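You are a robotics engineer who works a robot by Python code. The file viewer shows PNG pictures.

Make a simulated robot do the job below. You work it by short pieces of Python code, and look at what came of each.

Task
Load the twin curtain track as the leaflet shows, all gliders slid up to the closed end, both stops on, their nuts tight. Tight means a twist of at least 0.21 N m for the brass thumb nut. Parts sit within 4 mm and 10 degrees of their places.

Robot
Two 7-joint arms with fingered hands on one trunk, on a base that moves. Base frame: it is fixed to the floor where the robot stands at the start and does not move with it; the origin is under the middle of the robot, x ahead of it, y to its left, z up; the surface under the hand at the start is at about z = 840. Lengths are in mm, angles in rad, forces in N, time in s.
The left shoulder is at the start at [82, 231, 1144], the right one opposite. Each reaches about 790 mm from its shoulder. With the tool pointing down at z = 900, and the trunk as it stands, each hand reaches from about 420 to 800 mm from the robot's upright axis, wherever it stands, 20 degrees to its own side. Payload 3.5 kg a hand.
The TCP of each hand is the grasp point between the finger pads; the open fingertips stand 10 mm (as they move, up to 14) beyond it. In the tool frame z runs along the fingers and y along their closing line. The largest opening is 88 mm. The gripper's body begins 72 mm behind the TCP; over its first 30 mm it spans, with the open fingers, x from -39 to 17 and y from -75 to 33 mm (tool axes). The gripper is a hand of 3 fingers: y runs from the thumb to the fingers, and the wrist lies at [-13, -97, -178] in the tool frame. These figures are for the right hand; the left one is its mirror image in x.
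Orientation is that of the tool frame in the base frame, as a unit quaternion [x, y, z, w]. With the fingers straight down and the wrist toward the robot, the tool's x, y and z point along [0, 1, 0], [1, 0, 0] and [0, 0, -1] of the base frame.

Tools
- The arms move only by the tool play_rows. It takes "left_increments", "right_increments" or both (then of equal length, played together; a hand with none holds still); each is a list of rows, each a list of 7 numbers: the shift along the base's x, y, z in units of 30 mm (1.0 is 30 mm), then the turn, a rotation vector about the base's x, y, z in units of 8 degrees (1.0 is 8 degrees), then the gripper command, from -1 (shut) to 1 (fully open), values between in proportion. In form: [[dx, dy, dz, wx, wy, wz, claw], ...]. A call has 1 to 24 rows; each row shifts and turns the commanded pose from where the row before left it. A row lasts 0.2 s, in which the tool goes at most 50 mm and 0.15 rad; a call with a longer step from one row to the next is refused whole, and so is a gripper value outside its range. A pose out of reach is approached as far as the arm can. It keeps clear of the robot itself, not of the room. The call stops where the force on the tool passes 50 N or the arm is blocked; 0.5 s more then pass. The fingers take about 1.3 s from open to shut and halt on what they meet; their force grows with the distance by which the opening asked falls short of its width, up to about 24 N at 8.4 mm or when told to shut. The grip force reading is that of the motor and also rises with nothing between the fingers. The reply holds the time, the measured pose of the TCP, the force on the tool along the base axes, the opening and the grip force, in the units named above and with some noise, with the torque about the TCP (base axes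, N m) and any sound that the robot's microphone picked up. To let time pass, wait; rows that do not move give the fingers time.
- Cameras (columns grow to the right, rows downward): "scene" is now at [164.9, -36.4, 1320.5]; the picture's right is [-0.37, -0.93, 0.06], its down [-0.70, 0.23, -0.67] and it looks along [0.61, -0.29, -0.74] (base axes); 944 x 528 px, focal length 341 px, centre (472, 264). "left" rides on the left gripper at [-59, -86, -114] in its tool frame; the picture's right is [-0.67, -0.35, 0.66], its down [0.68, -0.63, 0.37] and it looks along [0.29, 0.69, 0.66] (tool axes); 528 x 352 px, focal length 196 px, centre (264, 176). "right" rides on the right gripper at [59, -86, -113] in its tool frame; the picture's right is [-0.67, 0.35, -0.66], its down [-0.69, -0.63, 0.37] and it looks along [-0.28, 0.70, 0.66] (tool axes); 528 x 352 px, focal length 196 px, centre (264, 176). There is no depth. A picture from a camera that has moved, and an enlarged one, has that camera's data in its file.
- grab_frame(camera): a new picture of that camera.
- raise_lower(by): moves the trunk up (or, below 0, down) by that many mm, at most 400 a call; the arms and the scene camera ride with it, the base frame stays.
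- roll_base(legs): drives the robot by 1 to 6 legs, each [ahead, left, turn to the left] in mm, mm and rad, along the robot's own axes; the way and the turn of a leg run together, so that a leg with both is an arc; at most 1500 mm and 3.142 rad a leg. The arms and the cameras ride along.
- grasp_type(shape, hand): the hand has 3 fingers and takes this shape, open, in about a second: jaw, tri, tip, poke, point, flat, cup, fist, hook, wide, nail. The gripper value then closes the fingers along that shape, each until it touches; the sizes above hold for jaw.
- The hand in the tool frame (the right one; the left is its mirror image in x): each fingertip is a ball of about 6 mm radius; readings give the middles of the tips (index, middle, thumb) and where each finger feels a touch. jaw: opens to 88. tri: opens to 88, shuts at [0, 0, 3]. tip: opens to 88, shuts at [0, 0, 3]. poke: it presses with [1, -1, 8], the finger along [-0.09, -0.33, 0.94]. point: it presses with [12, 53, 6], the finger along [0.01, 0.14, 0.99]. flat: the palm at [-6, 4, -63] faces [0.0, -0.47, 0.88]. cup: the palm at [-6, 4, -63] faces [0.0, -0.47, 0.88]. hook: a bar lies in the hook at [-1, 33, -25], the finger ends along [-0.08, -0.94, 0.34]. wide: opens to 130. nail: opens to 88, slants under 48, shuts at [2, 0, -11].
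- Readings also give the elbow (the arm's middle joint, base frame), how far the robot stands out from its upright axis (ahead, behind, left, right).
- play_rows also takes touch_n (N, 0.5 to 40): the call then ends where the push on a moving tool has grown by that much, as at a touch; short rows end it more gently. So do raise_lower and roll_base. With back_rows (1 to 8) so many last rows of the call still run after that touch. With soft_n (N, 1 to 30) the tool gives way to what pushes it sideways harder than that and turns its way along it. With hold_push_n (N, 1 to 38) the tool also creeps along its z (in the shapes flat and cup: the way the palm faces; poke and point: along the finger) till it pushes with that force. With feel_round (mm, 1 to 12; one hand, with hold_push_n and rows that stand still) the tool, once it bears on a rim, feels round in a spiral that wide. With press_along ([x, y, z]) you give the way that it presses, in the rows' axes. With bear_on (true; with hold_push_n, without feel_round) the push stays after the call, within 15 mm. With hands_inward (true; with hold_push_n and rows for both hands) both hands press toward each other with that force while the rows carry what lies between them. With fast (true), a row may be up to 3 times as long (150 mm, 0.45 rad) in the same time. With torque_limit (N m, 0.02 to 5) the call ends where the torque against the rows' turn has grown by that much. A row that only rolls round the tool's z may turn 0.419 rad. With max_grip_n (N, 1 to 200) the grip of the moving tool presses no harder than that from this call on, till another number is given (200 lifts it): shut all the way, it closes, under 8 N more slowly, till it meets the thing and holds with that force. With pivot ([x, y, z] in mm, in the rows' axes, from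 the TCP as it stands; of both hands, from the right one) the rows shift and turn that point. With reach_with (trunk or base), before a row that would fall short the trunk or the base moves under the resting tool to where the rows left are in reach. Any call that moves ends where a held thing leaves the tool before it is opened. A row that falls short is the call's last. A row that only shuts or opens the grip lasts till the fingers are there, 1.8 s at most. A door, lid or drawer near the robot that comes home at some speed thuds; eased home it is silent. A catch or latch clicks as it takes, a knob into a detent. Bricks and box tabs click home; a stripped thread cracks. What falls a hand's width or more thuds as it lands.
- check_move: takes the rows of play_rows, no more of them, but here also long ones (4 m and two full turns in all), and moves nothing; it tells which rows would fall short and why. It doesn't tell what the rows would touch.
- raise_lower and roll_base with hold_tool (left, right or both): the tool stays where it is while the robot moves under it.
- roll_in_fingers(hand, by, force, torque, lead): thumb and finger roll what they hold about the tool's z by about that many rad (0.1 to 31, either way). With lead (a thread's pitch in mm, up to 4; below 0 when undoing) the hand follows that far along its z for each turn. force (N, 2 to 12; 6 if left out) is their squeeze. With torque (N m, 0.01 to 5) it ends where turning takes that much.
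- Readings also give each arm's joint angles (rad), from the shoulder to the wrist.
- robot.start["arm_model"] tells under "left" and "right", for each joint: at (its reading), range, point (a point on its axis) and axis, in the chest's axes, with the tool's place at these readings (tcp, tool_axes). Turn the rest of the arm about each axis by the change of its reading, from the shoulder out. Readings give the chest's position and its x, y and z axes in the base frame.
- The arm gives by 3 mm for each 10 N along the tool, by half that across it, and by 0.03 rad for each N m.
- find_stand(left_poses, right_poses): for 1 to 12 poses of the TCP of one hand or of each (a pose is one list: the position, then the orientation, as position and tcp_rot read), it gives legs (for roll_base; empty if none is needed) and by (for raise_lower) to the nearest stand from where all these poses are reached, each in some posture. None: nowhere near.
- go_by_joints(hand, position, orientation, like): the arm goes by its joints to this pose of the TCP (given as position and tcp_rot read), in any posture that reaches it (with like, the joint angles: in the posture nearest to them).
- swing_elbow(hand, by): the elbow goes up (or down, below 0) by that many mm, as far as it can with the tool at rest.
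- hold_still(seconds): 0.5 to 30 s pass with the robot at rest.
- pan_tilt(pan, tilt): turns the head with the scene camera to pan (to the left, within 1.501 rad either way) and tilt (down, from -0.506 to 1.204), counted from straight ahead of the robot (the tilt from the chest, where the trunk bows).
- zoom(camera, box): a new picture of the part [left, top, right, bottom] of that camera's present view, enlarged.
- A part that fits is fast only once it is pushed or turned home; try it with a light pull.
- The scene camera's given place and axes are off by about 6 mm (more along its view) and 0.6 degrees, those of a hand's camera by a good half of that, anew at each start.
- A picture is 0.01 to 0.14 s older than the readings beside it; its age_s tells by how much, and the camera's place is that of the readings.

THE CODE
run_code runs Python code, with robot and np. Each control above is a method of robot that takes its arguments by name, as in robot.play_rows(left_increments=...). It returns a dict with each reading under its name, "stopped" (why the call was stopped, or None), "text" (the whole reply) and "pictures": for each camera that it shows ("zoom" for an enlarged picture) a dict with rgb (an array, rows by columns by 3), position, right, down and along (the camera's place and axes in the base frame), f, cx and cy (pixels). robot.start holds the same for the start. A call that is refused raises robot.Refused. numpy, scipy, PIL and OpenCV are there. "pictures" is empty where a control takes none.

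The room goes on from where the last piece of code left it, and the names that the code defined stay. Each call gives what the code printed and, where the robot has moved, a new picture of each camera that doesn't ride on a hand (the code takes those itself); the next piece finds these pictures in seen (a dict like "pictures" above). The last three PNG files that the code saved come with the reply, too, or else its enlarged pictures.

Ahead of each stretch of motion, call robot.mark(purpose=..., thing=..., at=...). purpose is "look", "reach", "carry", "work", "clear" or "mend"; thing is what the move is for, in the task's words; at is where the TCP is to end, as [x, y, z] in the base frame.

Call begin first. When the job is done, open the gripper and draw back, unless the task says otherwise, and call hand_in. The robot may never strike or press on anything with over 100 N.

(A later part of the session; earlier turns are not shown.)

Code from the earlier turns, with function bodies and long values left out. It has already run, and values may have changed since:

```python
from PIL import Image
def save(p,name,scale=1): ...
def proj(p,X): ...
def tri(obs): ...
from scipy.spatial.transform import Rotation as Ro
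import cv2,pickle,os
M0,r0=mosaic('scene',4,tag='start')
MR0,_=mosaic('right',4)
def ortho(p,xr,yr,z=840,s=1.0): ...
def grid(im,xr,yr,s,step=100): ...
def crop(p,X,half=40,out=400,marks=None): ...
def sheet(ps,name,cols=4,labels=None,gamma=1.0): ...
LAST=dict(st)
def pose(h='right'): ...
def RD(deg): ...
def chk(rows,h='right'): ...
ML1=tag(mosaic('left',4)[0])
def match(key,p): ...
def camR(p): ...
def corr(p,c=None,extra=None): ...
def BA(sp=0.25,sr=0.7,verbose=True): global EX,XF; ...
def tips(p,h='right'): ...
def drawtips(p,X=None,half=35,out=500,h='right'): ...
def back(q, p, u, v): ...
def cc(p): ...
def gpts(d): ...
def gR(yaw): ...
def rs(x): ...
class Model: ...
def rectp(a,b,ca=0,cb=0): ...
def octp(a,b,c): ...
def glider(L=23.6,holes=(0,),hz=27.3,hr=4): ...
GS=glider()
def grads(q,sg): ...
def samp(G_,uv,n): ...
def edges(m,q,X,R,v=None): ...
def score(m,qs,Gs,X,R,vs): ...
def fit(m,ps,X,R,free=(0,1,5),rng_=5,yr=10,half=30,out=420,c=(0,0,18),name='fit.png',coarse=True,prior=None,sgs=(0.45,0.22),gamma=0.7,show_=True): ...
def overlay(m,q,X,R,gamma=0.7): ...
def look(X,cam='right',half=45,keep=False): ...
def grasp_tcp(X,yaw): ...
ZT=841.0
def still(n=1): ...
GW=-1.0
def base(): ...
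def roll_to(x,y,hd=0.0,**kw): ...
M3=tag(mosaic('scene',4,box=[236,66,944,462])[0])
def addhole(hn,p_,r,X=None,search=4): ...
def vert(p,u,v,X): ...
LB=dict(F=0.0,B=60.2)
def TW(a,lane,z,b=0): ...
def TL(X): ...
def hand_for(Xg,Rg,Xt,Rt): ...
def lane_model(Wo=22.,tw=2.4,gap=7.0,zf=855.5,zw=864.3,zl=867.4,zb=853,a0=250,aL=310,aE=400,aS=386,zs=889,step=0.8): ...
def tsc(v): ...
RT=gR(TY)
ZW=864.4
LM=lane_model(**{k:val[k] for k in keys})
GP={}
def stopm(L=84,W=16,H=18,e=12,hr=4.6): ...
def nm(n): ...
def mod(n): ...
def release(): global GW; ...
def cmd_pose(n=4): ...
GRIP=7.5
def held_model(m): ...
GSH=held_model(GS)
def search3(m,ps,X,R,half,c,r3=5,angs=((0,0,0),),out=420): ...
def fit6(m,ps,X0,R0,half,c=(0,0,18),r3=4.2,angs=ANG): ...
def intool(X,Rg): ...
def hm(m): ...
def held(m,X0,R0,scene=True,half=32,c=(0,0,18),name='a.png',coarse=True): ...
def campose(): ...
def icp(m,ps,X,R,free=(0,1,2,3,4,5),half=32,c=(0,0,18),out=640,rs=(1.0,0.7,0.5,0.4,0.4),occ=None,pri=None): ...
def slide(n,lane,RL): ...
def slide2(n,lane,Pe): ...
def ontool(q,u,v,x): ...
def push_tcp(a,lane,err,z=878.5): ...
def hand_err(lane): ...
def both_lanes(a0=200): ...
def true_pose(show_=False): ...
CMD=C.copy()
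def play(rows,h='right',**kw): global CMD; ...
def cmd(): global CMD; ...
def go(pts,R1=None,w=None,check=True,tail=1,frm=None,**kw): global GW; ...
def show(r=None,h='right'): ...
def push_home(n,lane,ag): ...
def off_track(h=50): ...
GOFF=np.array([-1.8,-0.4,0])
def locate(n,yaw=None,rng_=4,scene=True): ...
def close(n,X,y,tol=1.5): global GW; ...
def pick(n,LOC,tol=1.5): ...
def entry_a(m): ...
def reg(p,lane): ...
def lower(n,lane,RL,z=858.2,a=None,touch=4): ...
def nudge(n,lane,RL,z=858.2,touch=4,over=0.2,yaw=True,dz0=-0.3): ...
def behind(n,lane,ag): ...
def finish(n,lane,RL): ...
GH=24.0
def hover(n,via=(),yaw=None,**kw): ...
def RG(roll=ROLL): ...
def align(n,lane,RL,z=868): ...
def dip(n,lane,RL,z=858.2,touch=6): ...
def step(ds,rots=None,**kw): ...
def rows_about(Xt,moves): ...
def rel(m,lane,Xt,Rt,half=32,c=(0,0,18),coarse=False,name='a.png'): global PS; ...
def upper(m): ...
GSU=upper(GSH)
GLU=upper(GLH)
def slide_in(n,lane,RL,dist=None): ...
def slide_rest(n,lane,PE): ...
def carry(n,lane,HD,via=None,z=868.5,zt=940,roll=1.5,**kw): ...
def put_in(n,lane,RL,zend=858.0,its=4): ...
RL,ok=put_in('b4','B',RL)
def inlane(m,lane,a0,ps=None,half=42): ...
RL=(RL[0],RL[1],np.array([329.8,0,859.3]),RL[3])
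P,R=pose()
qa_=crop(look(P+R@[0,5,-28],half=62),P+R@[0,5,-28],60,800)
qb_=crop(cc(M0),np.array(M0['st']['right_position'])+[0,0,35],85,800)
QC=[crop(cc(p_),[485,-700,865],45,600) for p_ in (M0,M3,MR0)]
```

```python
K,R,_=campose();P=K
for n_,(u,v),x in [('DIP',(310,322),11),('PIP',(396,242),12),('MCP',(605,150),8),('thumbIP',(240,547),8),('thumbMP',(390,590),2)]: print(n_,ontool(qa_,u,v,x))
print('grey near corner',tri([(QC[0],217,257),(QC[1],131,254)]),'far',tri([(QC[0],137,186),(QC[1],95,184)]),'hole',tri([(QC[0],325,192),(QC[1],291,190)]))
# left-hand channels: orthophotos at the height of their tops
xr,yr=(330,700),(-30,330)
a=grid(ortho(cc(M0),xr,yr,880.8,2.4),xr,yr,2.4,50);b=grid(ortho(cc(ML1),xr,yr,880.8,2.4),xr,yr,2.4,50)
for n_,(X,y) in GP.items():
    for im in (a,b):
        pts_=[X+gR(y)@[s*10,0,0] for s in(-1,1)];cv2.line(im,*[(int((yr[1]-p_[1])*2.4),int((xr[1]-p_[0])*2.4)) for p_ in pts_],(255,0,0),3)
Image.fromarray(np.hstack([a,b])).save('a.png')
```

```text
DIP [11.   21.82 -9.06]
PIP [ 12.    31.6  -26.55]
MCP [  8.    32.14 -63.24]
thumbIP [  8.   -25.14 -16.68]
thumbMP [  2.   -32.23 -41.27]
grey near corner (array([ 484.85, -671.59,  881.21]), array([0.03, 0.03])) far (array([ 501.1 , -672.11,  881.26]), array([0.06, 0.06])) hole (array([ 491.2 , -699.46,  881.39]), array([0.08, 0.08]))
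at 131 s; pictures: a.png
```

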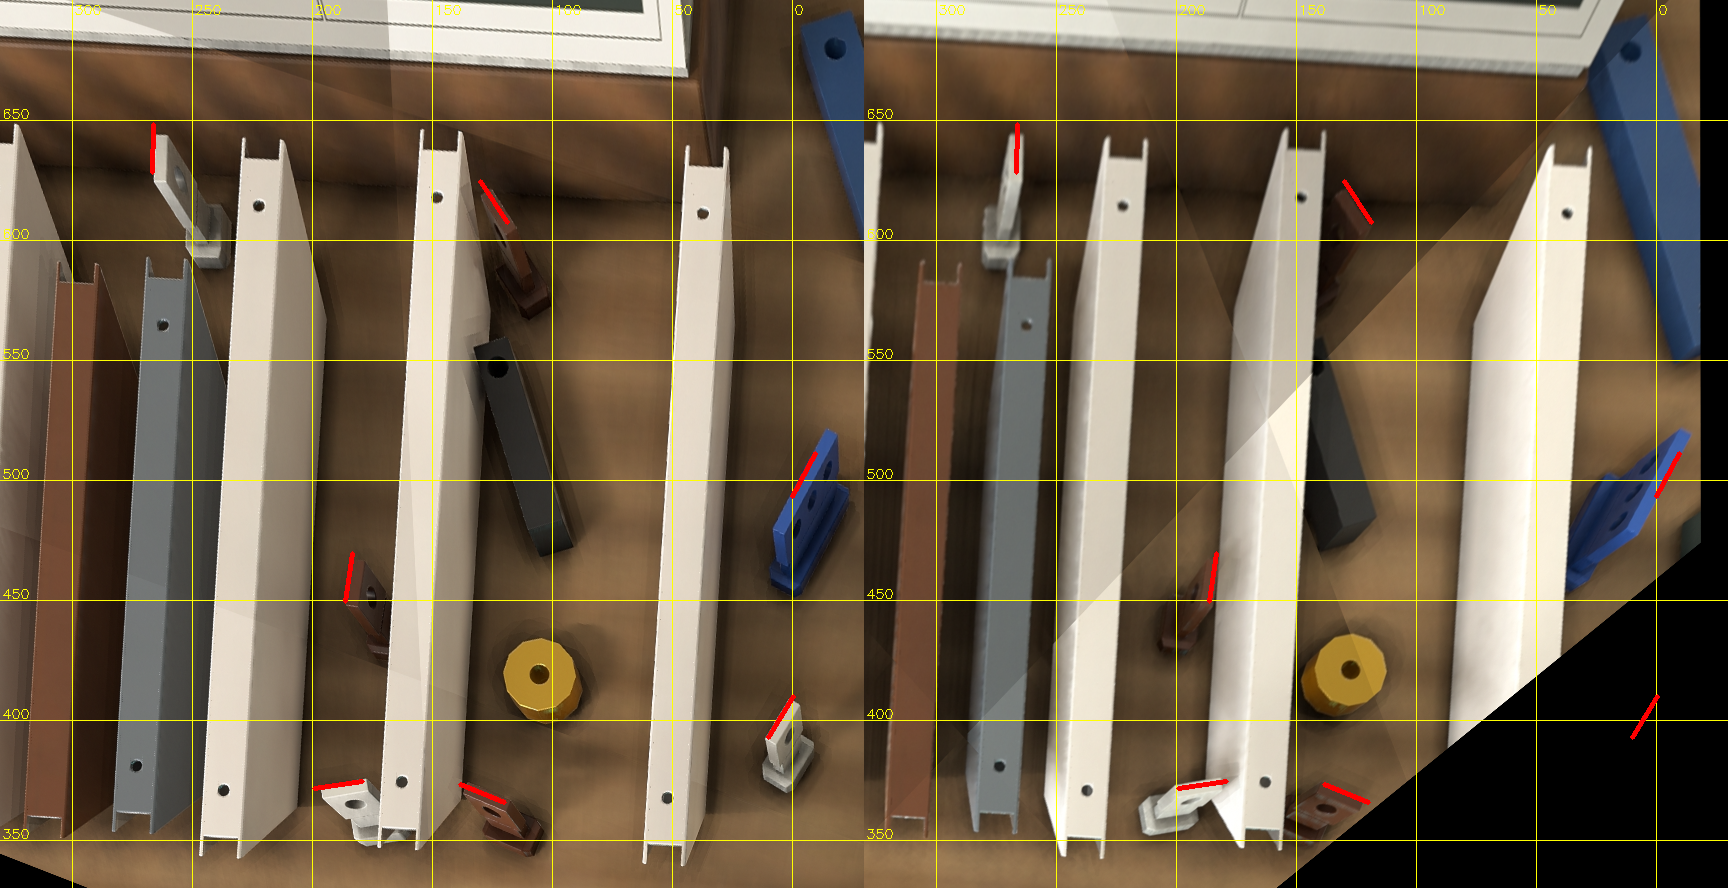

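```python
def hand_spheres(w):
    d=(w-17)/2;ch=[[([4.8,14.2,3],6.5),([4,21.8,-9],7.3),([4,31.6,-26.5],8),([2,32,-63],10)],
     [([-9.3,14.7,3],6.5),([-11,24,-9],7.3),([-13.5,35,-27],8),([-16,33,-63],10)],
     [([0,-15.8,2.7],7.6),([0,-25,-16.7],8.5),([0,-32,-41],11),([0,-35,-70],20)]];out=[]
    for c,sg in zip(ch,(1,1,-1)):
        for (a,ra),(b,rb) in zip(c[:-1],c[1:]):
            for u in np.linspace(0,1,7):
                p=np.array(a)*(1-u)+np.array(b)*u;p[1]+=sg*d*np.clip((p[2]+63)/66,0,1);out.append([*p,ra*(1-u)+rb*u])
    out+=[[-11,y,-88,28] for y in(-50,-25,5)]+[[60,-92,-120,17],[35,-85,-125,12],[-13,-97,-165,55]]
    return np.array(out)
def chan(a,b,w=17.6,h=40.2):
    a,b=np.array(a,float),np.array(b,float);d=b-a;return ([*(a+b)/2,ZT+h/2],np.degrees(np.arctan2(d[1],d[0])),[np.linalg.norm(d)/2,w/2,h/2])
OB=dict(ch1=chan((340,53.5),(639,35.5)),ch2=chan((346,164.3),(646,146.3)),ch3=chan((343,238.5),(642,220.5)),grey=chan((353,275.5),(593,260.5)),brown=chan((351,313),(591,297.5)),ch4=chan((350,350),(649,331)),
 box=([760,250,ZT+25],-3.5,[93,225,25]),greyR=chan((493,-671.8),(479,-911)),plate=([406.6,-337.8,900],-3.5,[58,4,59]),stud1=([485,-168,908],0,[4,4,67]),stud2=([365,-161,908],0,[4,4,67]),table=([500,-300,ZT-50],0,[400,900,50]))
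def clear(P,R,w,skip=(),extra={}):
    S=hand_spheres(w);W=P+S[:,:3]@R.T;best=(1e9,'')
    for n,(c,yw,h) in {**OB,**extra}.items():
        if n in skip:continue
        q=np.abs((W-c)@Ro.from_euler('z',yw,degrees=True).as_matrix())-h;d=np.linalg.norm(q.clip(0),axis=1)+q.max(1).clip(None,0)-S[:,3]
        if d.min()<best[0]:best=(round(float(d.min()),1),n,int(d.argmin()))
    return best
def gpose(X,y,lean=0,side=0,gh=None,dy=0):
    """lean: tool z toward the fingers' side; side: tool z toward the tool's +x"""
    R=RD(y+dy)@Ro.from_euler('x',-lean,degrees=True).as_matrix()@Ro.from_euler('y',side,degrees=True).as_matrix()
    return np.array(X)+[0,0,(GH if gh is None else gh)-3]-R@(GOFF+[0,0,3]),R
print(gpose([0,0,0],0,10,0)[1][:,2],gpose([0,0,0],0,0,10)[1][:,2])
for n,ys in dict(b5=[6],b3=[-22.3],w2=[9.1],w1=[88.2,-91.8],w3=[58.7],bl1=[61.7],red=[-23.9],b2=[81.7,-98.3],b1=[-56.8,123.2]).items():
    for y in ys:
        print(n,y,'plain',clear(*gpose(GP[n][0],y),17),'w13',clear(*gpose(GP[n][0],y),13),end=' ')
        res=[(clear(*gpose(GP[n][0],y,l,s,gh),13)[0]-0.08*abs(l)-0.04*abs(s),l,s,gh) for l in range(-25,26,5) for s in range(-30,31,10) for gh in (24,34)]
        res.sort(reverse=True);_,l,s,gh=res[0];print('best',l,s,gh,clear(*gpose(GP[n][0],y,l,s,gh),13))
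```

```text
[ 0.17  0.   -0.98] [ 0.    0.17 -0.98]
b5 6 plain (-8.4, 'greyR', 30) w13 (-7.0, 'greyR', 30) best 25 -20 34 (9.2, 'greyR', 23)
b3 -22.3 plain (6.8, 'ch2', 50) w13 (7.2, 'ch2', 50) best 0 20 34 (11.6, 'ch2', 42)
w2 9.1 plain (5.4, 'ch2', 48) w13 (5.7, 'ch2', 48) best 0 0 34 (6.2, 'ch2', 26)
w1 88.2 plain (2.9, 'ch3', 50) w13 (4.1, 'ch3', 50) best -10 -10 34 (12.1, 'ch3', 46)
w1 -91.8 plain (-1.1, 'ch3', 32) w13 (-0.1, 'ch3', 32) best 15 -10 34 (13.0, 'box', 9)
w3 58.7 plain (1.6, 'ch1', 11) w13 (2.6, 'ch1', 11) best 20 -10 34 (13.1, 'ch1', 5)
bl1 61.7 plain (4.4, 'ch1', 11) w13 (5.3, 'ch1', 12) best 10 0 34 (14.5, 'stud1', 68)
red -23.9 plain (13.7, 'table', 42) w13 (13.7, 'table', 42) best 0 0 34 (23.7, 'table', 42)
b2 81.7 plain (-11.5, 'ch2', 46) w13 (-11.1, 'ch2', 47) best -15 0 34 (-3.7, 'ch2', 44)
b2 -98.3 plain (-12.8, 'ch2', 27) w13 (-11.7, 'ch2', 8) best 20 0 34 (-2.3, 'ch2', 3)
b1 -56.8 plain (-11.4, 'ch2', 46) w13 (-11.1, 'ch2', 47) best -25 0 34 (-3.4, 'ch2', 43)
b1 123.2 plain (-15.7, 'ch2', 26) w13 (-14.5, 'ch2', 27) best 25 -30 34 (-3.5, 'ch2', 21)
at 131 s; pictures: none, as the robot has not moved
```

```python
for gh in (24,27,30):
    print(gh,[(l,clear(*gpose(GP['b5'][0],6,l,0,gh),13)[0]) for l in (5,10,15,20,25)],[(l,clear(*gpose(GP['b5'][0],6,l,-15,gh),13)[0]) for l in (10,15,20)])
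print([(dy,clear(*gpose(GP['b5'][0],6,15,0,25,dy),13)[0]) for dy in (-10,0,10,20)])
P,R=pose();K,Rk,_=campose()
S=hand_spheres(17);ims=[]
for q in (qa_,crop(look(K+[0,0,30],'scene',half=70),K+[0,0,30],70,800)):
    q=dict(q);q['rgb']=q['rgb'].copy()
    for s_ in S[[0,6,13,20,21,27,34,41,42,48,55,62]]:
        X=K+Rk@s_[:3];uv=proj(q,X);cv2.circle(q['rgb'],(int(uv[0]),int(uv[1])),int(s_[3]*q['f']/((X-q['position'])@q['along'])),(255,0,0),1)
    ims.append(q)
sheet(ims,'a.png',2,gamma=0.7)
```

```text
24 [(5, -5.1), (10, -2.4), (15, -0.0), (20, 2.2), (25, 4.4)] [(10, -0.7), (15, 1.7), (20, 4.0)]
27 [(5, -3.4), (10, -1.2), (15, 1.1), (20, 3.0), (25, 5.1)] [(10, 0.6), (15, 2.6), (20, 4.8)]
30 [(5, -1.9), (10, 0.1), (15, 2.1), (20, 4.1), (25, 6.0)] [(10, 1.7), (15, 3.9), (20, 5.9)]
[(-10, 1.6), (0, 0.3), (10, -0.4), (20, -0.5)]
at 131 s; pictures: a.png
```

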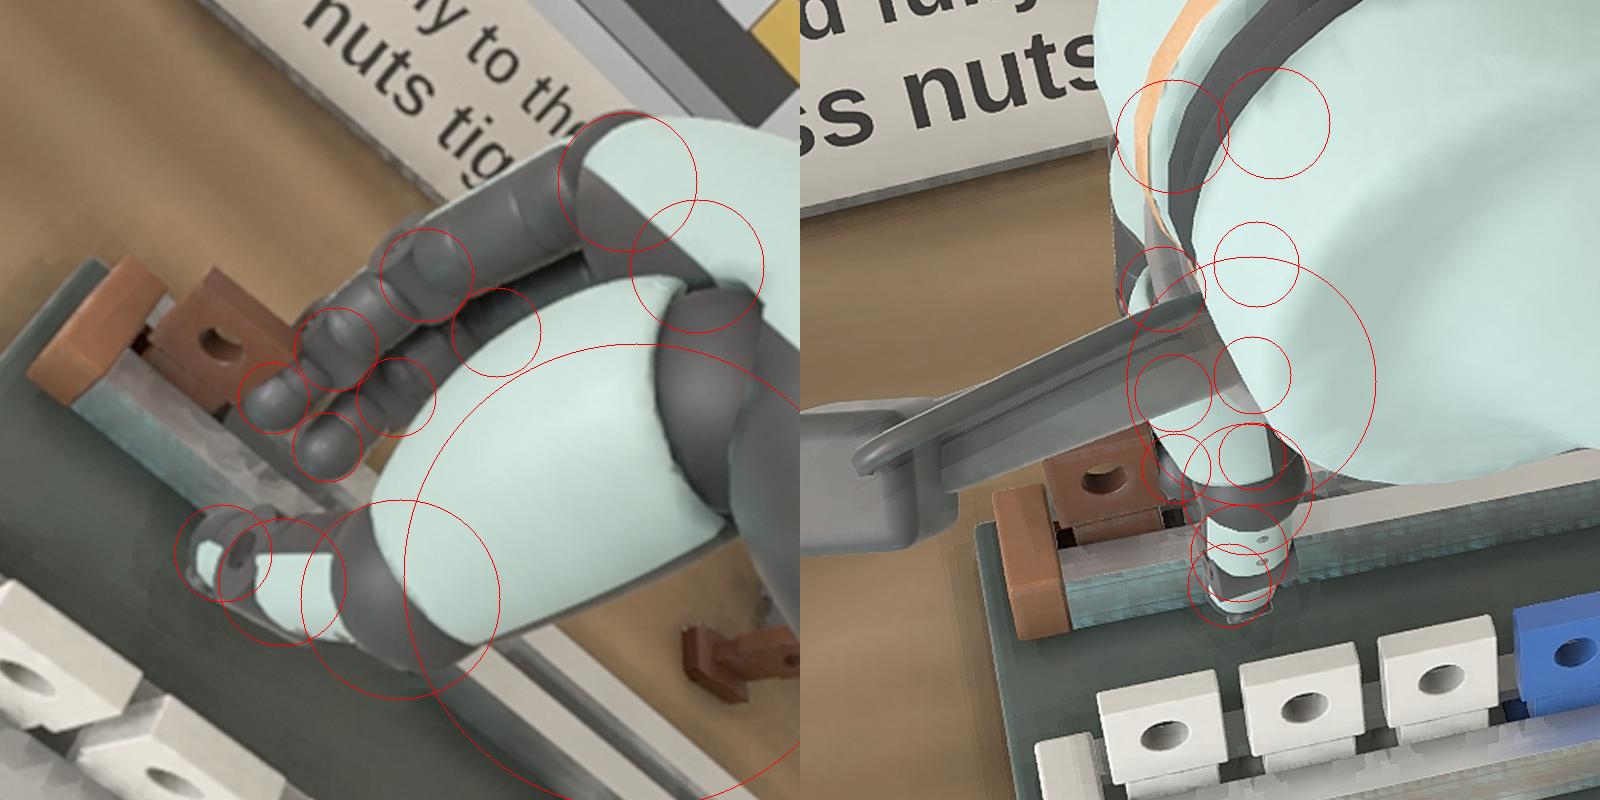

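```python
PLAN={}
def plan(n): return {**dict(lean=0,side=0,gh=24,w=17,sh=0),**PLAN.get(n,{})}
def gp(n,X=None,y=None):
    p=plan(n);X=GP[n][0] if X is None else X;y=GP[n][1] if y is None else y
    T,R=gpose(X,y,p['lean'],p['side'],p['gh']);return T+R@[0,p['sh'],0],R
def hover(n,via=(),yaw=None,zh=899,**kw):
    X,y=GP[n];y=y if yaw is None else yaw;GP[n]=(X,y);T,R=gp(n);print('clearance',clear(T,R,plan(n)['w']),'at hover',clear(np.r_[T[:2],zh],R,plan(n)['w']))
    robot.mark(purpose='reach',thing=nm(n),at=T.tolist())
    a=dict(rad=25,rs=(0.2,0.9),vmax=36,acc=10);a.update(kw)
    go(list(via)+[np.r_[T[:2],zh]],R,w=plan(n)['w'],**a)
    return locate(n)
def close(n,X,y,tol=1.5):
    global GW
    m=mod(n);h=32 if m is GS else 42;p=look(X+[0,0,18],half=h+6);pl=plan(n)
    X2,R2,sc,o=fit(m,[p],X,gR(y),rng_=3,yr=2.5,half=h,show_=False);X2,R2,rms,o=icp(m,[p],X2,R2,free=(0,1,5),half=h);sheet(o,'a.png',1)
    K,R,_=campose();e=R.T@(X2+[0,0,pl['gh']-3]-K)-GOFF-[0,-pl['sh'],3];print('off in tool axes',e,'score %.2f'%sc)
    if abs(e[1])>tol or abs(e[0])>2.5 or abs(e[2])>3: print('NOT CLOSED');return None
    GW=-1.0;play(still(1),max_grip_n=GRIP)
    Xc=X2+[0,0,18];ps=[look(Xc,half=h+4),look(Xc,'scene',half=h)];l=pl['lean']
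    X3,Rg,sc,ov=fit6(hm(m),ps,X2,R2,h,r3=3,angs=[(a,0,b) for a in np.arange(min(0,l)-8,max(0,l)+5,4) for b in (-5,0,5)]);sheet(ov,'a.png',2);print('held, score %.2f'%sc)
    return intool(X3,Rg)
def pick(n,LOC,tol=1.5):
    X,y,sc=LOC;GP[n]=(X,y);T,R=gp(n);P=cmd()
    go([np.r_[T[:2],P[2]-8],T],R,acc=8,vmax=12,rad=5,rs=(0,0.6))
    return close(n,X,y,tol)
PLAN['b5']=dict(lean=20,gh=26,w=13,sh=-0.7)
T,R=gp('b5')
LOC=hover('b5',via=off_track(52)+[np.r_[T[:2]+[-5,10],932]])
```

```text
clearance (3.4, 'greyR', 27) at hover (18.4, 'greyR', 21)
t 133.2 stop: - | P [ 453.9 -681.9  898.4] yaw 6.2 tilt [19.6  2.3] F [-0.1, -0.1, 0.5] w 13.7 g 0.1
   err [ 0.42  0.41 -0.6 ] rows 11 elbow [84.5, -889.2, 977.6]
b5 hand  [ 455.42 -683.15  839.61] from cmd [ 455.99 -683.16  839.02] 6.0 0.27 0.10 moved [0.46 0.81]
b5 scene [ 454.98 -683.98  841.  ] 8.4 0.26
at 133 s; pictures: scene, a.png
```

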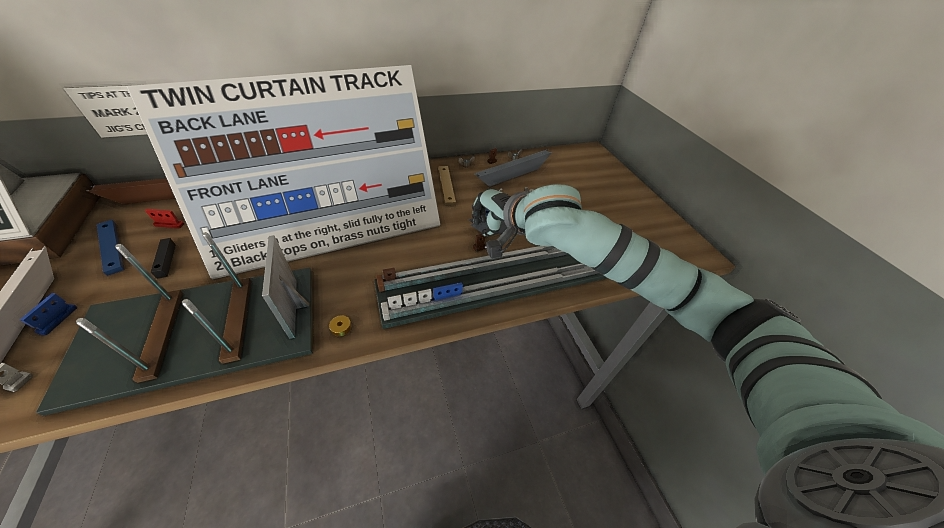

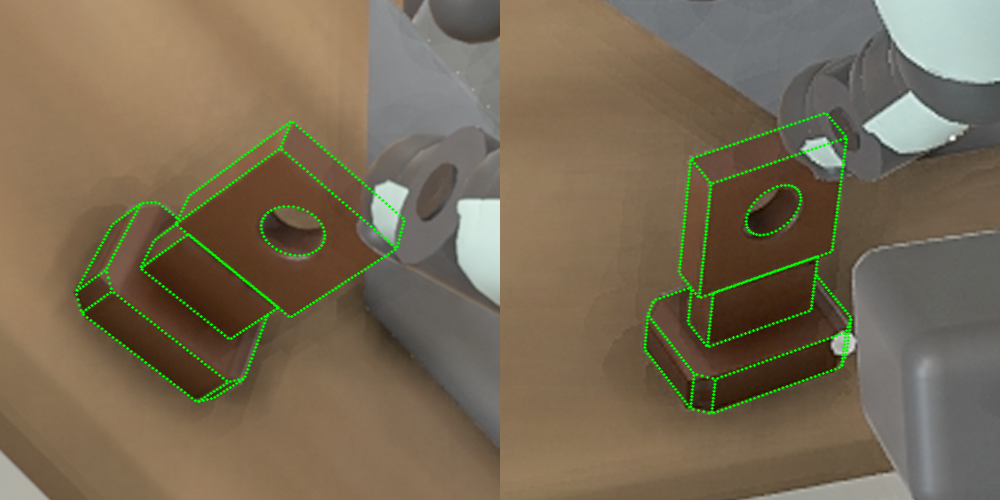

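```python
def pick(n,LOC,tol=1.5,touch=None):
    X,y,sc=LOC;GP[n]=(X,y);T,R=gp(n);P=cmd()
    r=go([np.r_[T[:2],P[2]-8],T],R,acc=8,vmax=12,rad=5,rs=(0,0.6),**(dict(touch_n=touch) if touch else {}))
    if r['stopped']: return None
    return close(n,X,y,tol)
HD=pick('b5',LOC,touch=2)
```

```text
t 135.2 stop: - | P [ 453.7 -682.2  866.6] yaw 6.3 tilt [19.4  2.3] F [0.1, 0.2, -0.4] w 13.6 g 0.1
   err [-0.27 -0.42 -0.12] rows 5 elbow [75.4, -888.1, 960.6]
off in tool axes [ 1.08 -0.85 -0.19] score 0.26
t 136.3 stop: - | P [ 453.8 -682.2  866.7] yaw 6.3 tilt [19.4  2.3] F [-0.5, 0.5, 0.7] w 2.4 g 6.8
   > right_mean force: [-0.22, -0.06, 0.25]
   > right_touch: [[5.5, 1.8, 3.6], [-9.1, 2.2, 3.6], [0.5, -2.6, 3.3]]
held, score 0.24
    in tool [-1.68 -4.24 23.55] [-9.94  1.2   0.72]
at 136 s; pictures: scene, a.png
```

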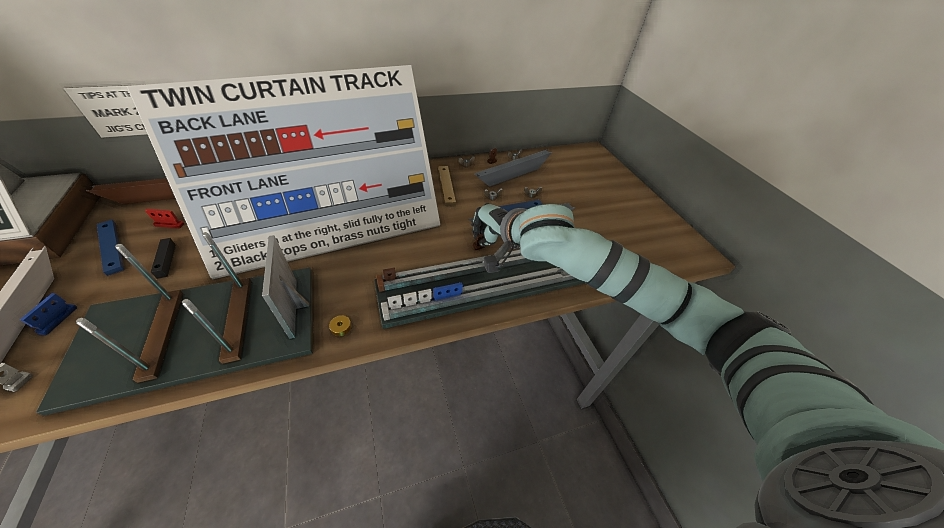

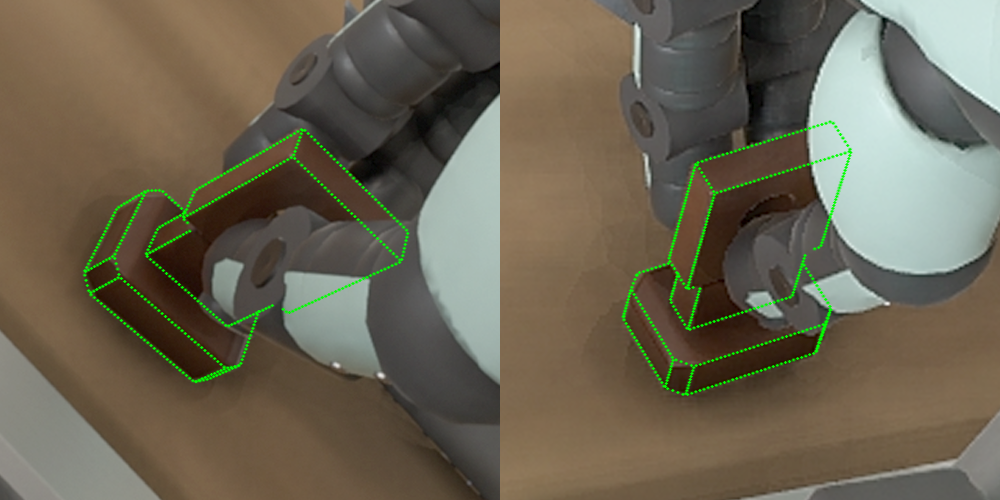

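```python
RL=carry('b5','B',HD,zt=925,rad=25)
RL,ok=put_in('b5','B',RL);print(ok)
```

```text
t 139.2 stop: - | P [ 387.1 -810.7  894. ] yaw -3.9 tilt [11.1 -2.3] F [-0.4, -0.7, -0.9] w 2.0 g 7.8
   > right_mean force: [0.14, -0.31, 0.03]
   > right_touch: [[4.4, 1.9, 2.8], [-9.5, 2.0, 2.9], [0.2, -4.0, 3.2]]
   err [0.74 1.31 1.62] rows 9 elbow [4.9, -952.1, 1025.8]
lane shift hand [ 0.09 -1.13] scene [ 0.31 -0.07] | part a,b,z [328.51   3.81 867.65] rot [ 8.12  3.47 -0.06] score 0.27 rms 0.11
    in tool [-0.31 -1.61 26.57] [-3.23  5.01  0.11]
t 140.2 stop: - | P [ 385.2 -812.7  891.9] yaw -4.2 tilt [ 4.7 -1.7] F [0.1, 0.2, -0.5] w 0.5 g 7.3
   > right_touch: [[5.2, 1.8, 3.9], [-9.0, 1.7, 3.7], [0.5, -4.2, 3.8]]
lane shift hand [-0.11  0.46] scene [ 0.31 -0.16] | part a,b,z [330.06   0.44 867.9 ] rot [ 7.72 -1.31 -2.54] score 0.23 rms 0.11
    in tool [ 0.14  0.02 24.09] [ 2.87  0.02 -1.8 ]
t 141.2 stop: - | P [ 387.5 -811.8  890.2] yaw -1.8 tilt [-1.3 -1.3] F [0.1, -0.3, -0.8] w 1.9 g 7.5
   > right_touch: [[4.8, 2.4, 2.4], [-9.0, 0.6, 4.5], [0.1, -4.4, 3.5]]
lane shift hand [0.23 0.73] scene [ 0.29 -0.13] | part a,b,z [329.08   1.85 864.6 ] rot [6.37 1.87 1.5 ] score 0.25 rms 0.11
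    in tool [ 0.03  1.78 25.57] [ 7.67  3.09 -0.21]
t 142.3 stop: - | P [ 386.9 -810.6  891.8] yaw -3.3 tilt [-6.5 -1.1] F [-1.3, 0.0, 0.8] w 1.9 g 7.2
   > right_touch: [[4.8, 2.2, 3.0], [-9.2, 0.5, 4.1], [0.4, -3.7, 4.2]]
lane shift hand [0.72 0.48] scene [ 0.48 -0.17] | part a,b,z [328.62  -0.3  866.41] rot [1.33 1.76 0.57] score 0.25 rms 0.11
    in tool [-0.56  2.59 25.28] [7.79 3.22 0.36]
t 143.6 stop: stopped in row 4 (right hand): the force on the tool changed by as much as was asked; the  | P [ 388.5 -812.5  887.7] yaw -3.3 tilt [-6.5 -1.1] F [-0.8, 0.0, -1.4] w 1.8 g 7.8
   > right_touch: [[5.8, 2.2, 4.2], [-9.1, 0.9, 3.6], [0.3, -4.1, 3.5]]
lane shift hand [-0.26 -0.42] scene [0.35 0.  ] | part a,b,z [329.32  -1.02 862.48] rot [-3.26  1.82  1.44] score 0.23 rms 0.11
    in tool [ 0.55  0.16 25.36] [3.21 3.23 1.3 ]
False
at 144 s; pictures: scene, a.png
```

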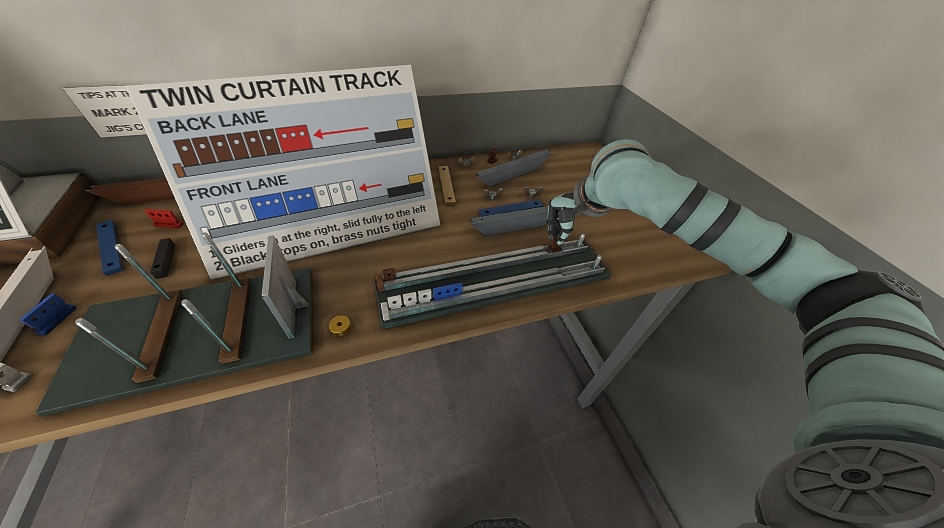

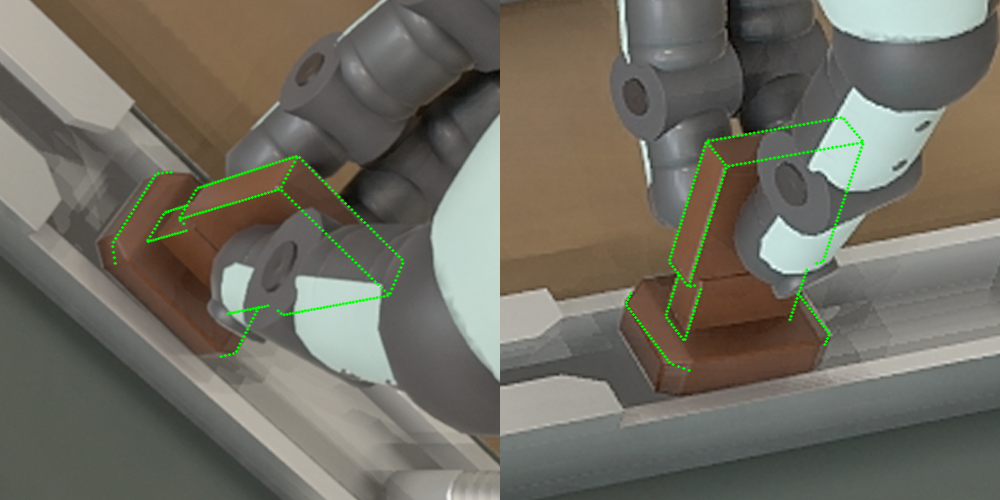

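```python
P,R=pose();res=[]
for b in (-1,0,1):
  for z in (862.5,864):
    for ro in (-3,3):
        X,Rg,rms,ov=icp(GSH,PS,TW(329.3,'B',z,b),RG(ro),occ=(LM,TW(0,'B',0),RT),rs=(1.0,0.8,0.6,0.5,0.4));qs=[crop(p_,X+[0,0,18],32,500) for p_ in PS]
        res.append((score(GSH,qs,[grads(q,2) for q in qs],X,Rg,[GSH.vis(Rg.T@(q['position']-X)) for q in qs]),TL(X)-[0,60.2,0],np.degrees(Ro.from_matrix(RT.T@Rg).as_rotvec()),ov))
res.sort(key=lambda r:-r[0])
for r_ in res[:4]:print(r_[:3])
sheet(res[0][3],'a.png',2);sheet([crop(p_,TW(329,'B',866),20,700) for p_ in PS],'b.png',2,gamma=0.7)
```

```text
(np.float64(0.4653132873900599), array([330.24,   0.13, 863.15]), array([-0.36,  0.03, -0.63]))
(np.float64(0.46524960025339224), array([330.29,   0.16, 863.08]), array([-0.41, -0.01, -0.67]))
(np.float64(0.46474060375667203), array([330.26,   0.15, 863.1 ]), array([-0.41,  0.02, -0.6 ]))
(np.float64(0.46273317978575124), array([330.18,   0.14, 863.25]), array([ 0.03, -0.04, -0.84]))
at 144 s; pictures: a.png, b.png
```

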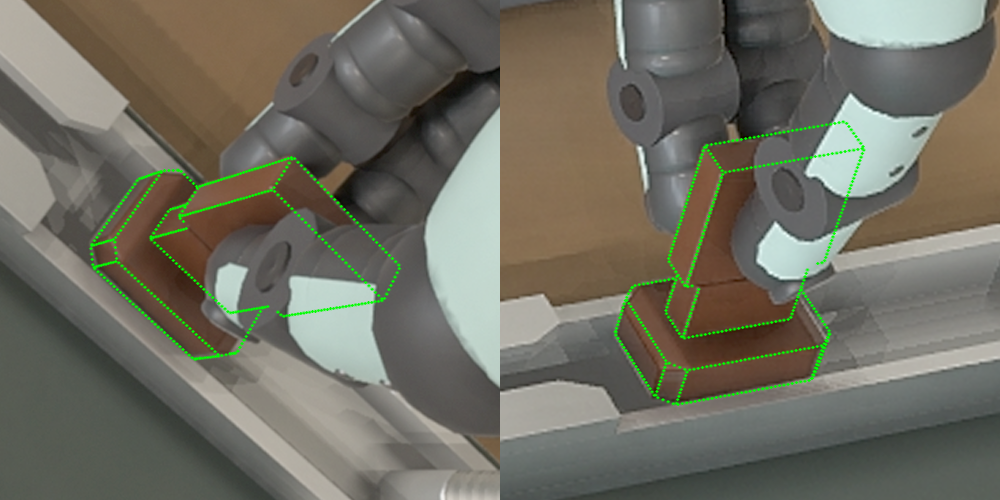

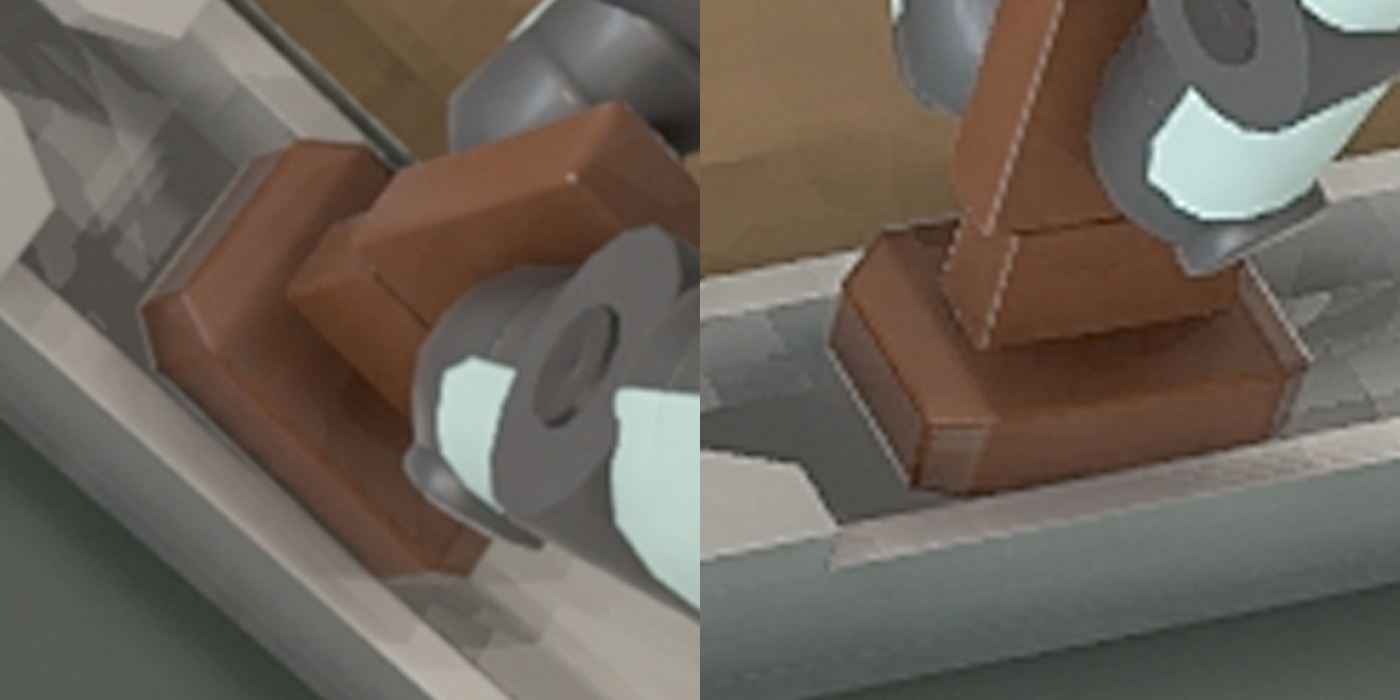

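```python
def check_in(n,lane,a0):
    m=mod(n);half=32 if m is GS else 42;X0=TW(a0,lane,858);ps=[]
    for cam in ('right','scene'):
        pl=look(TW(335,lane,862),cam,half=55);q,d,o=reg(pl,lane)
        pg=look(X0+[0,0,18],cam,half=half+4) if cam=='right' else dict(pl);pg['position']=pg['position']-RT@d;ps.append(pg)
    return inlane(m,lane,a0,ps,half)
step([[0,-0.2,-2.5],[0,0,-2.5]],touch_n=5)
RL=check_in('b5','B',330.2)
if RL[2][2]<860.5: finish('b5','B',RL)
```

```text
t 144.4 stop: - | P [ 387.4 -814.6  883.1] yaw -3.3 tilt [-6.5 -1.1] F [0.0, 0.2, -0.6] w 1.8 g 7.5
   > right_touch: [[5.6, 2.5, 4.0], [-8.8, 0.7, 4.1], [0.1, -4.2, 3.1]]
in lane [  0.17 330.2   -0.6  857.7   -2.  ] -> [329.63  -1.17 857.57] [-3.79  1.37  1.04] rms 0.10
    in tool [ 2.41  1.01 25.52] [2.67 2.81 0.89]
t 145.7 stop: - | P [ 387.4 -814.5  883. ] yaw -3.3 tilt [-6.5 -1.1] F [0.1, -0.5, 0.2] w 15.7 g 0.0
   > right_mean force: [0.18, 0.04, 0.21]
t 146.9 stop: - | P [ 372.2 -836.3  881.2] yaw -3.2 tilt [0.1 5.2] F [0.1, -0.2, -0.3] w 16.0 g 0.1
   err [0.74 0.09 0.13] rows 5 elbow [2.0, -956.0, 1048.6]
stands at [331.09   0.02 856.9 ] 0.33
t 149.0 stop: - | P [ 374.  -801.4  880.7] yaw -3.7 tilt [0.6 4.9] F [0.5, -0.9, -0.7] w 16.0 g 0.1
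   err [ 0.43 -0.08 -0.37] rows 9 elbow [16.9, -951.9, 1039.8]
t 153.1 stop: - | P [ 389.6 -544.9  880.8] yaw -3.4 tilt [0.4 5.1] F [1.0, 0.2, 0.7] w 16.0 g 0.0
   err [ 0.56 -0.11 -0.27] rows 14 elbow [158.7, -811.2, 977.9]
t 154.7 stop: stopped in row 5 (right hand): the force on the tool changed by as much as was asked; the  | P [ 390.7 -536.8  879.8] yaw -3.4 tilt [0.4 5.1] F [-0.7, -1.4, -0.5] w 16.8 g 0.1
   > right_touch: [[9.6, 15.1, 3.1], -, -]
   err [ 1.   -2.99 -1.27] rows 5 elbow [161.0, -802.7, 979.8]
ball at [ 48.81  61.68 877.26] expected 51.9
at 155 s; pictures: scene, b.png, a.png
```

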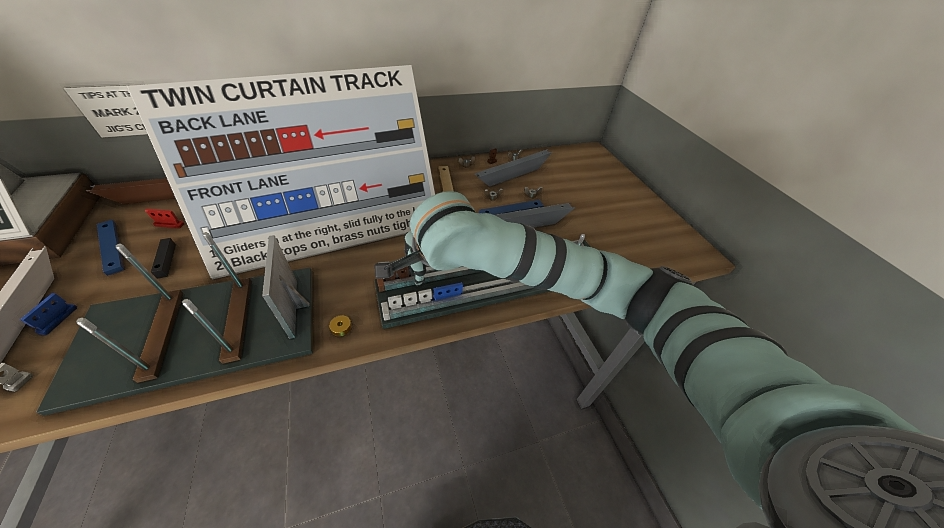

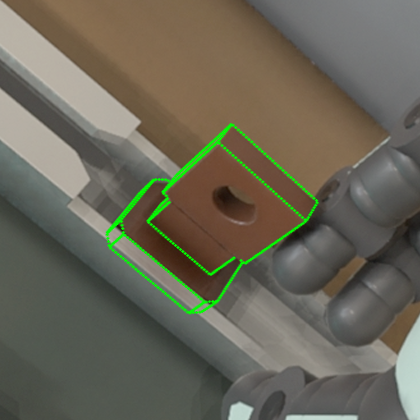

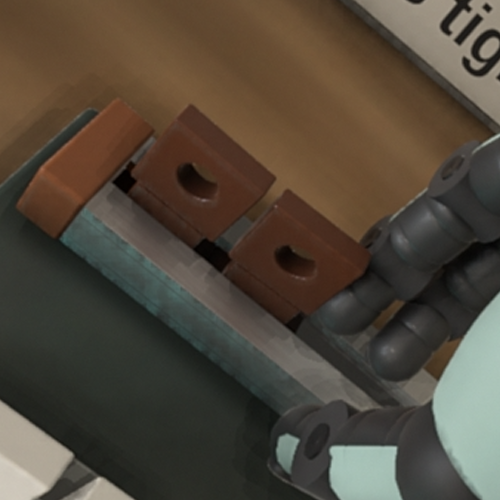

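```python
pb=look([749,-850,860],'scene',half=100);save(pb,'a.png',1.3)
Image.fromarray(np.hstack([grid(ortho(p_,(560,880),(-1000,-680),841,2),(560,880),(-1000,-680),2,50) for p_ in (pb,cc(M0))])).save('b.png')
print([XF[f].round() for f in XF if f[0].startswith('sign')][::6])
```

```text
[array([ 835., -154., 1040.]), array([ 834., -160., 1008.]), array([ 835., -145.,  980.]), array([ 829., -249., 1034.]), array([839., -79., 980.]), array([ 825., -306., 1036.]), array([ 838., -110., 1007.]), array([ 836., -138., 1009.]), array([ 833., -184., 1040.]), array([ 830., -225.,  976.]), array([ 830., -231., 1011.]), array([ 829., -250.,  963.]), array([ 837., -125., 1002.]), array([ 827., -278., 1011.]), array([ 826., -301.,  980.])]
at 155 s; pictures: a.png, b.png
```

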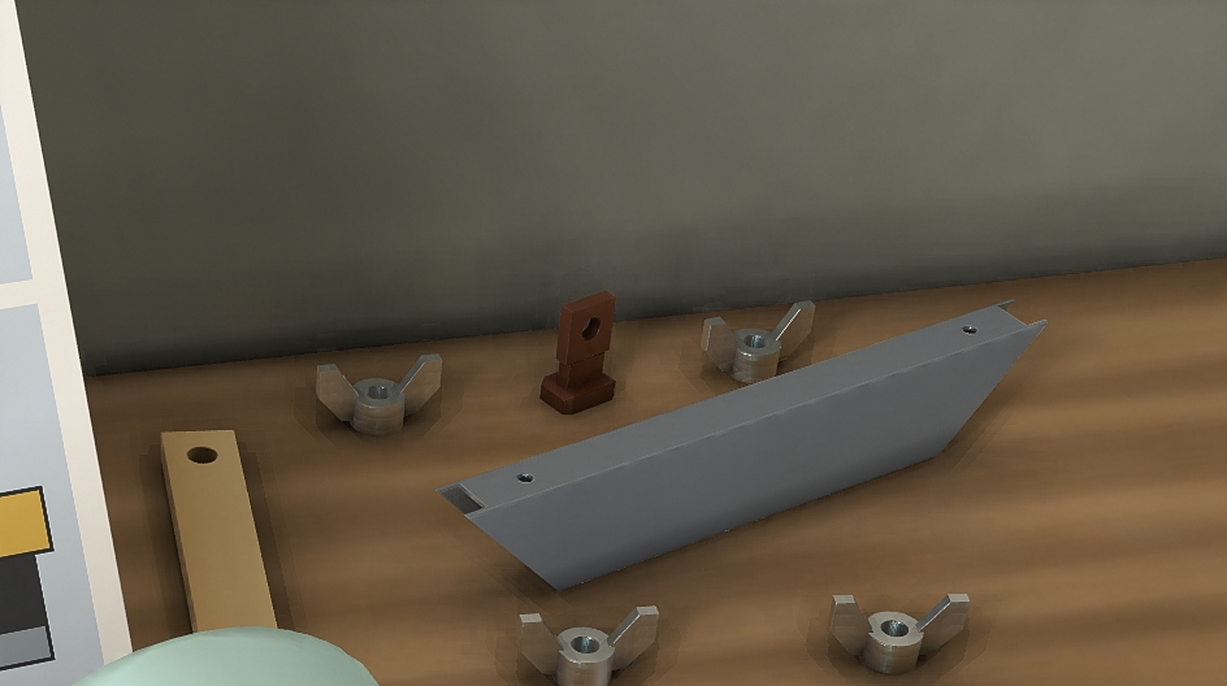

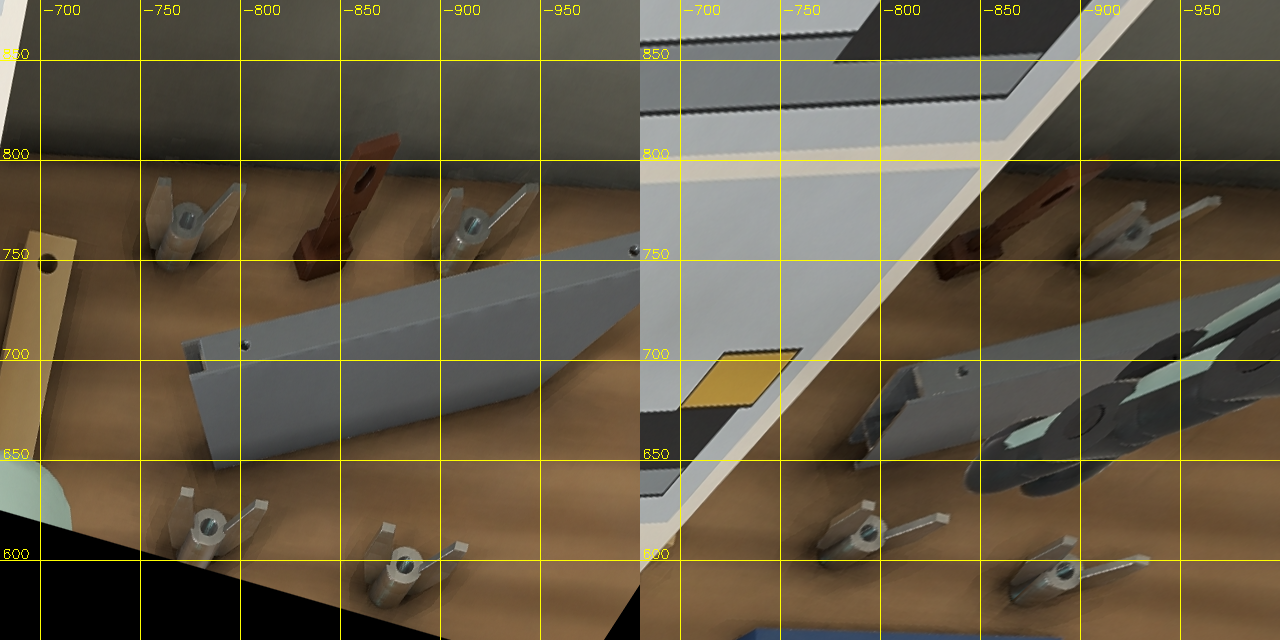

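```python
OB['wall']=([794+100,-839-6,1000],-3.45,[100,1500,400]);OB['grey2']=chan((647,-747),(700,-982))
for l in (5,10,15): print(l,clear(*gpose(GP['b6'][0],17.6,l,0,24),15,skip=('table',)))
PLAN['b6']=dict(lean=12,gh=24.5,w=15)
T,R=gp('b6');print(T)
def reach_from(stand,pts,R):
    """check the poses as they would lie from another stand (x,y,heading deg), moving nothing"""
    b=base();Rz=Ro.from_euler('z',b[2]-np.radians(stand[2])).as_matrix();f=lambda X:Rz@(np.array(X,float)-[stand[0],stand[1],0])+[b[0],b[1],0]
    P,R0=pose();rows=[];prev=cmd();rv=Ro.from_matrix(Rz@R@R0.T).as_rotvec(degrees=True)/8
    for i,X in enumerate(pts): rows.append([*((f(X)-prev)/30),*(rv*(i==0)),GW]);prev=f(X)
    return chk(rows).split('\n')[0]
for s_ in [(0,-560,0),(30,-560,0),(60,-560,0)]: print(s_,reach_from(s_,[T+[-20,0,100],T+[0,0,40],T],R))
print(LAST['stands out'])
```

```text
5 (2.5, 'wall', 34)
10 (5.3, 'wall', 34)
15 (8.3, 'wall', 34)
[ 748.63 -837.35  865.52]
(0, -560, 0) every row is in reach
(30, -560, 0) every row is in reach
(60, -560, 0) every row is in reach
[586.0, 249.0, 578.0, 443.0]
at 155 s; pictures: scene
```

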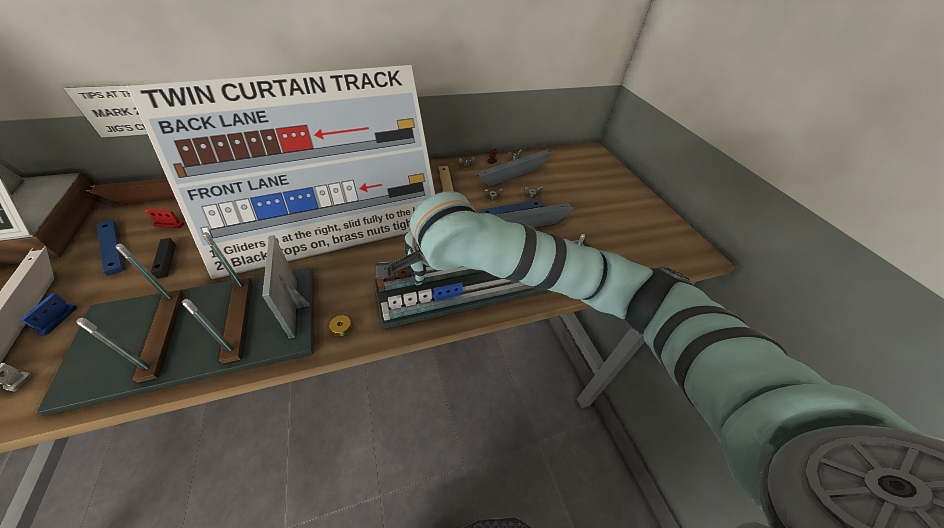

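```python
_roll=roll_to
def roll_to(x,y,hd=0.0,**kw):
    global CMD
    r=_roll(x,y,hd,**kw);CMD=None;print('   base',r['robot x, y, heading'],'elbow',r['right_elbow'],'out',r['stands out']);return r
robot.mark(purpose='reach',thing='brown glider',at=T.tolist())
go(off_track(55)+[[450,-705,965]],R,w=15,rad=30,rs=(0.3,1),tail=0)
assert LAST['right_elbow'][2]>985
roll_to(10,-560,0)
```

```text
t 157.4 stop: - | P [ 451.4 -704.9  964.5] yaw 17.3 tilt [11.1  3.3] F [-0.1, -0.8, -0.7] w 14.9 g 0.0
   err [ 1.4  0.1 -0.5] rows 8 elbow [100.0, -899.6, 1017.3]
t 159.6 stop: - | P [ 608.2 -838.5  963.9] yaw 16.9 tilt [11.2  3.2] F [0.1, -1.0, -0.4] w 14.9 g 0.0
   base [10.5, -560.0, -0.005] elbow [252.2, -1030.0, 1018.2] out [641.0, 259.0, 577.0, 545.0]
at 160 s; pictures: scene
```

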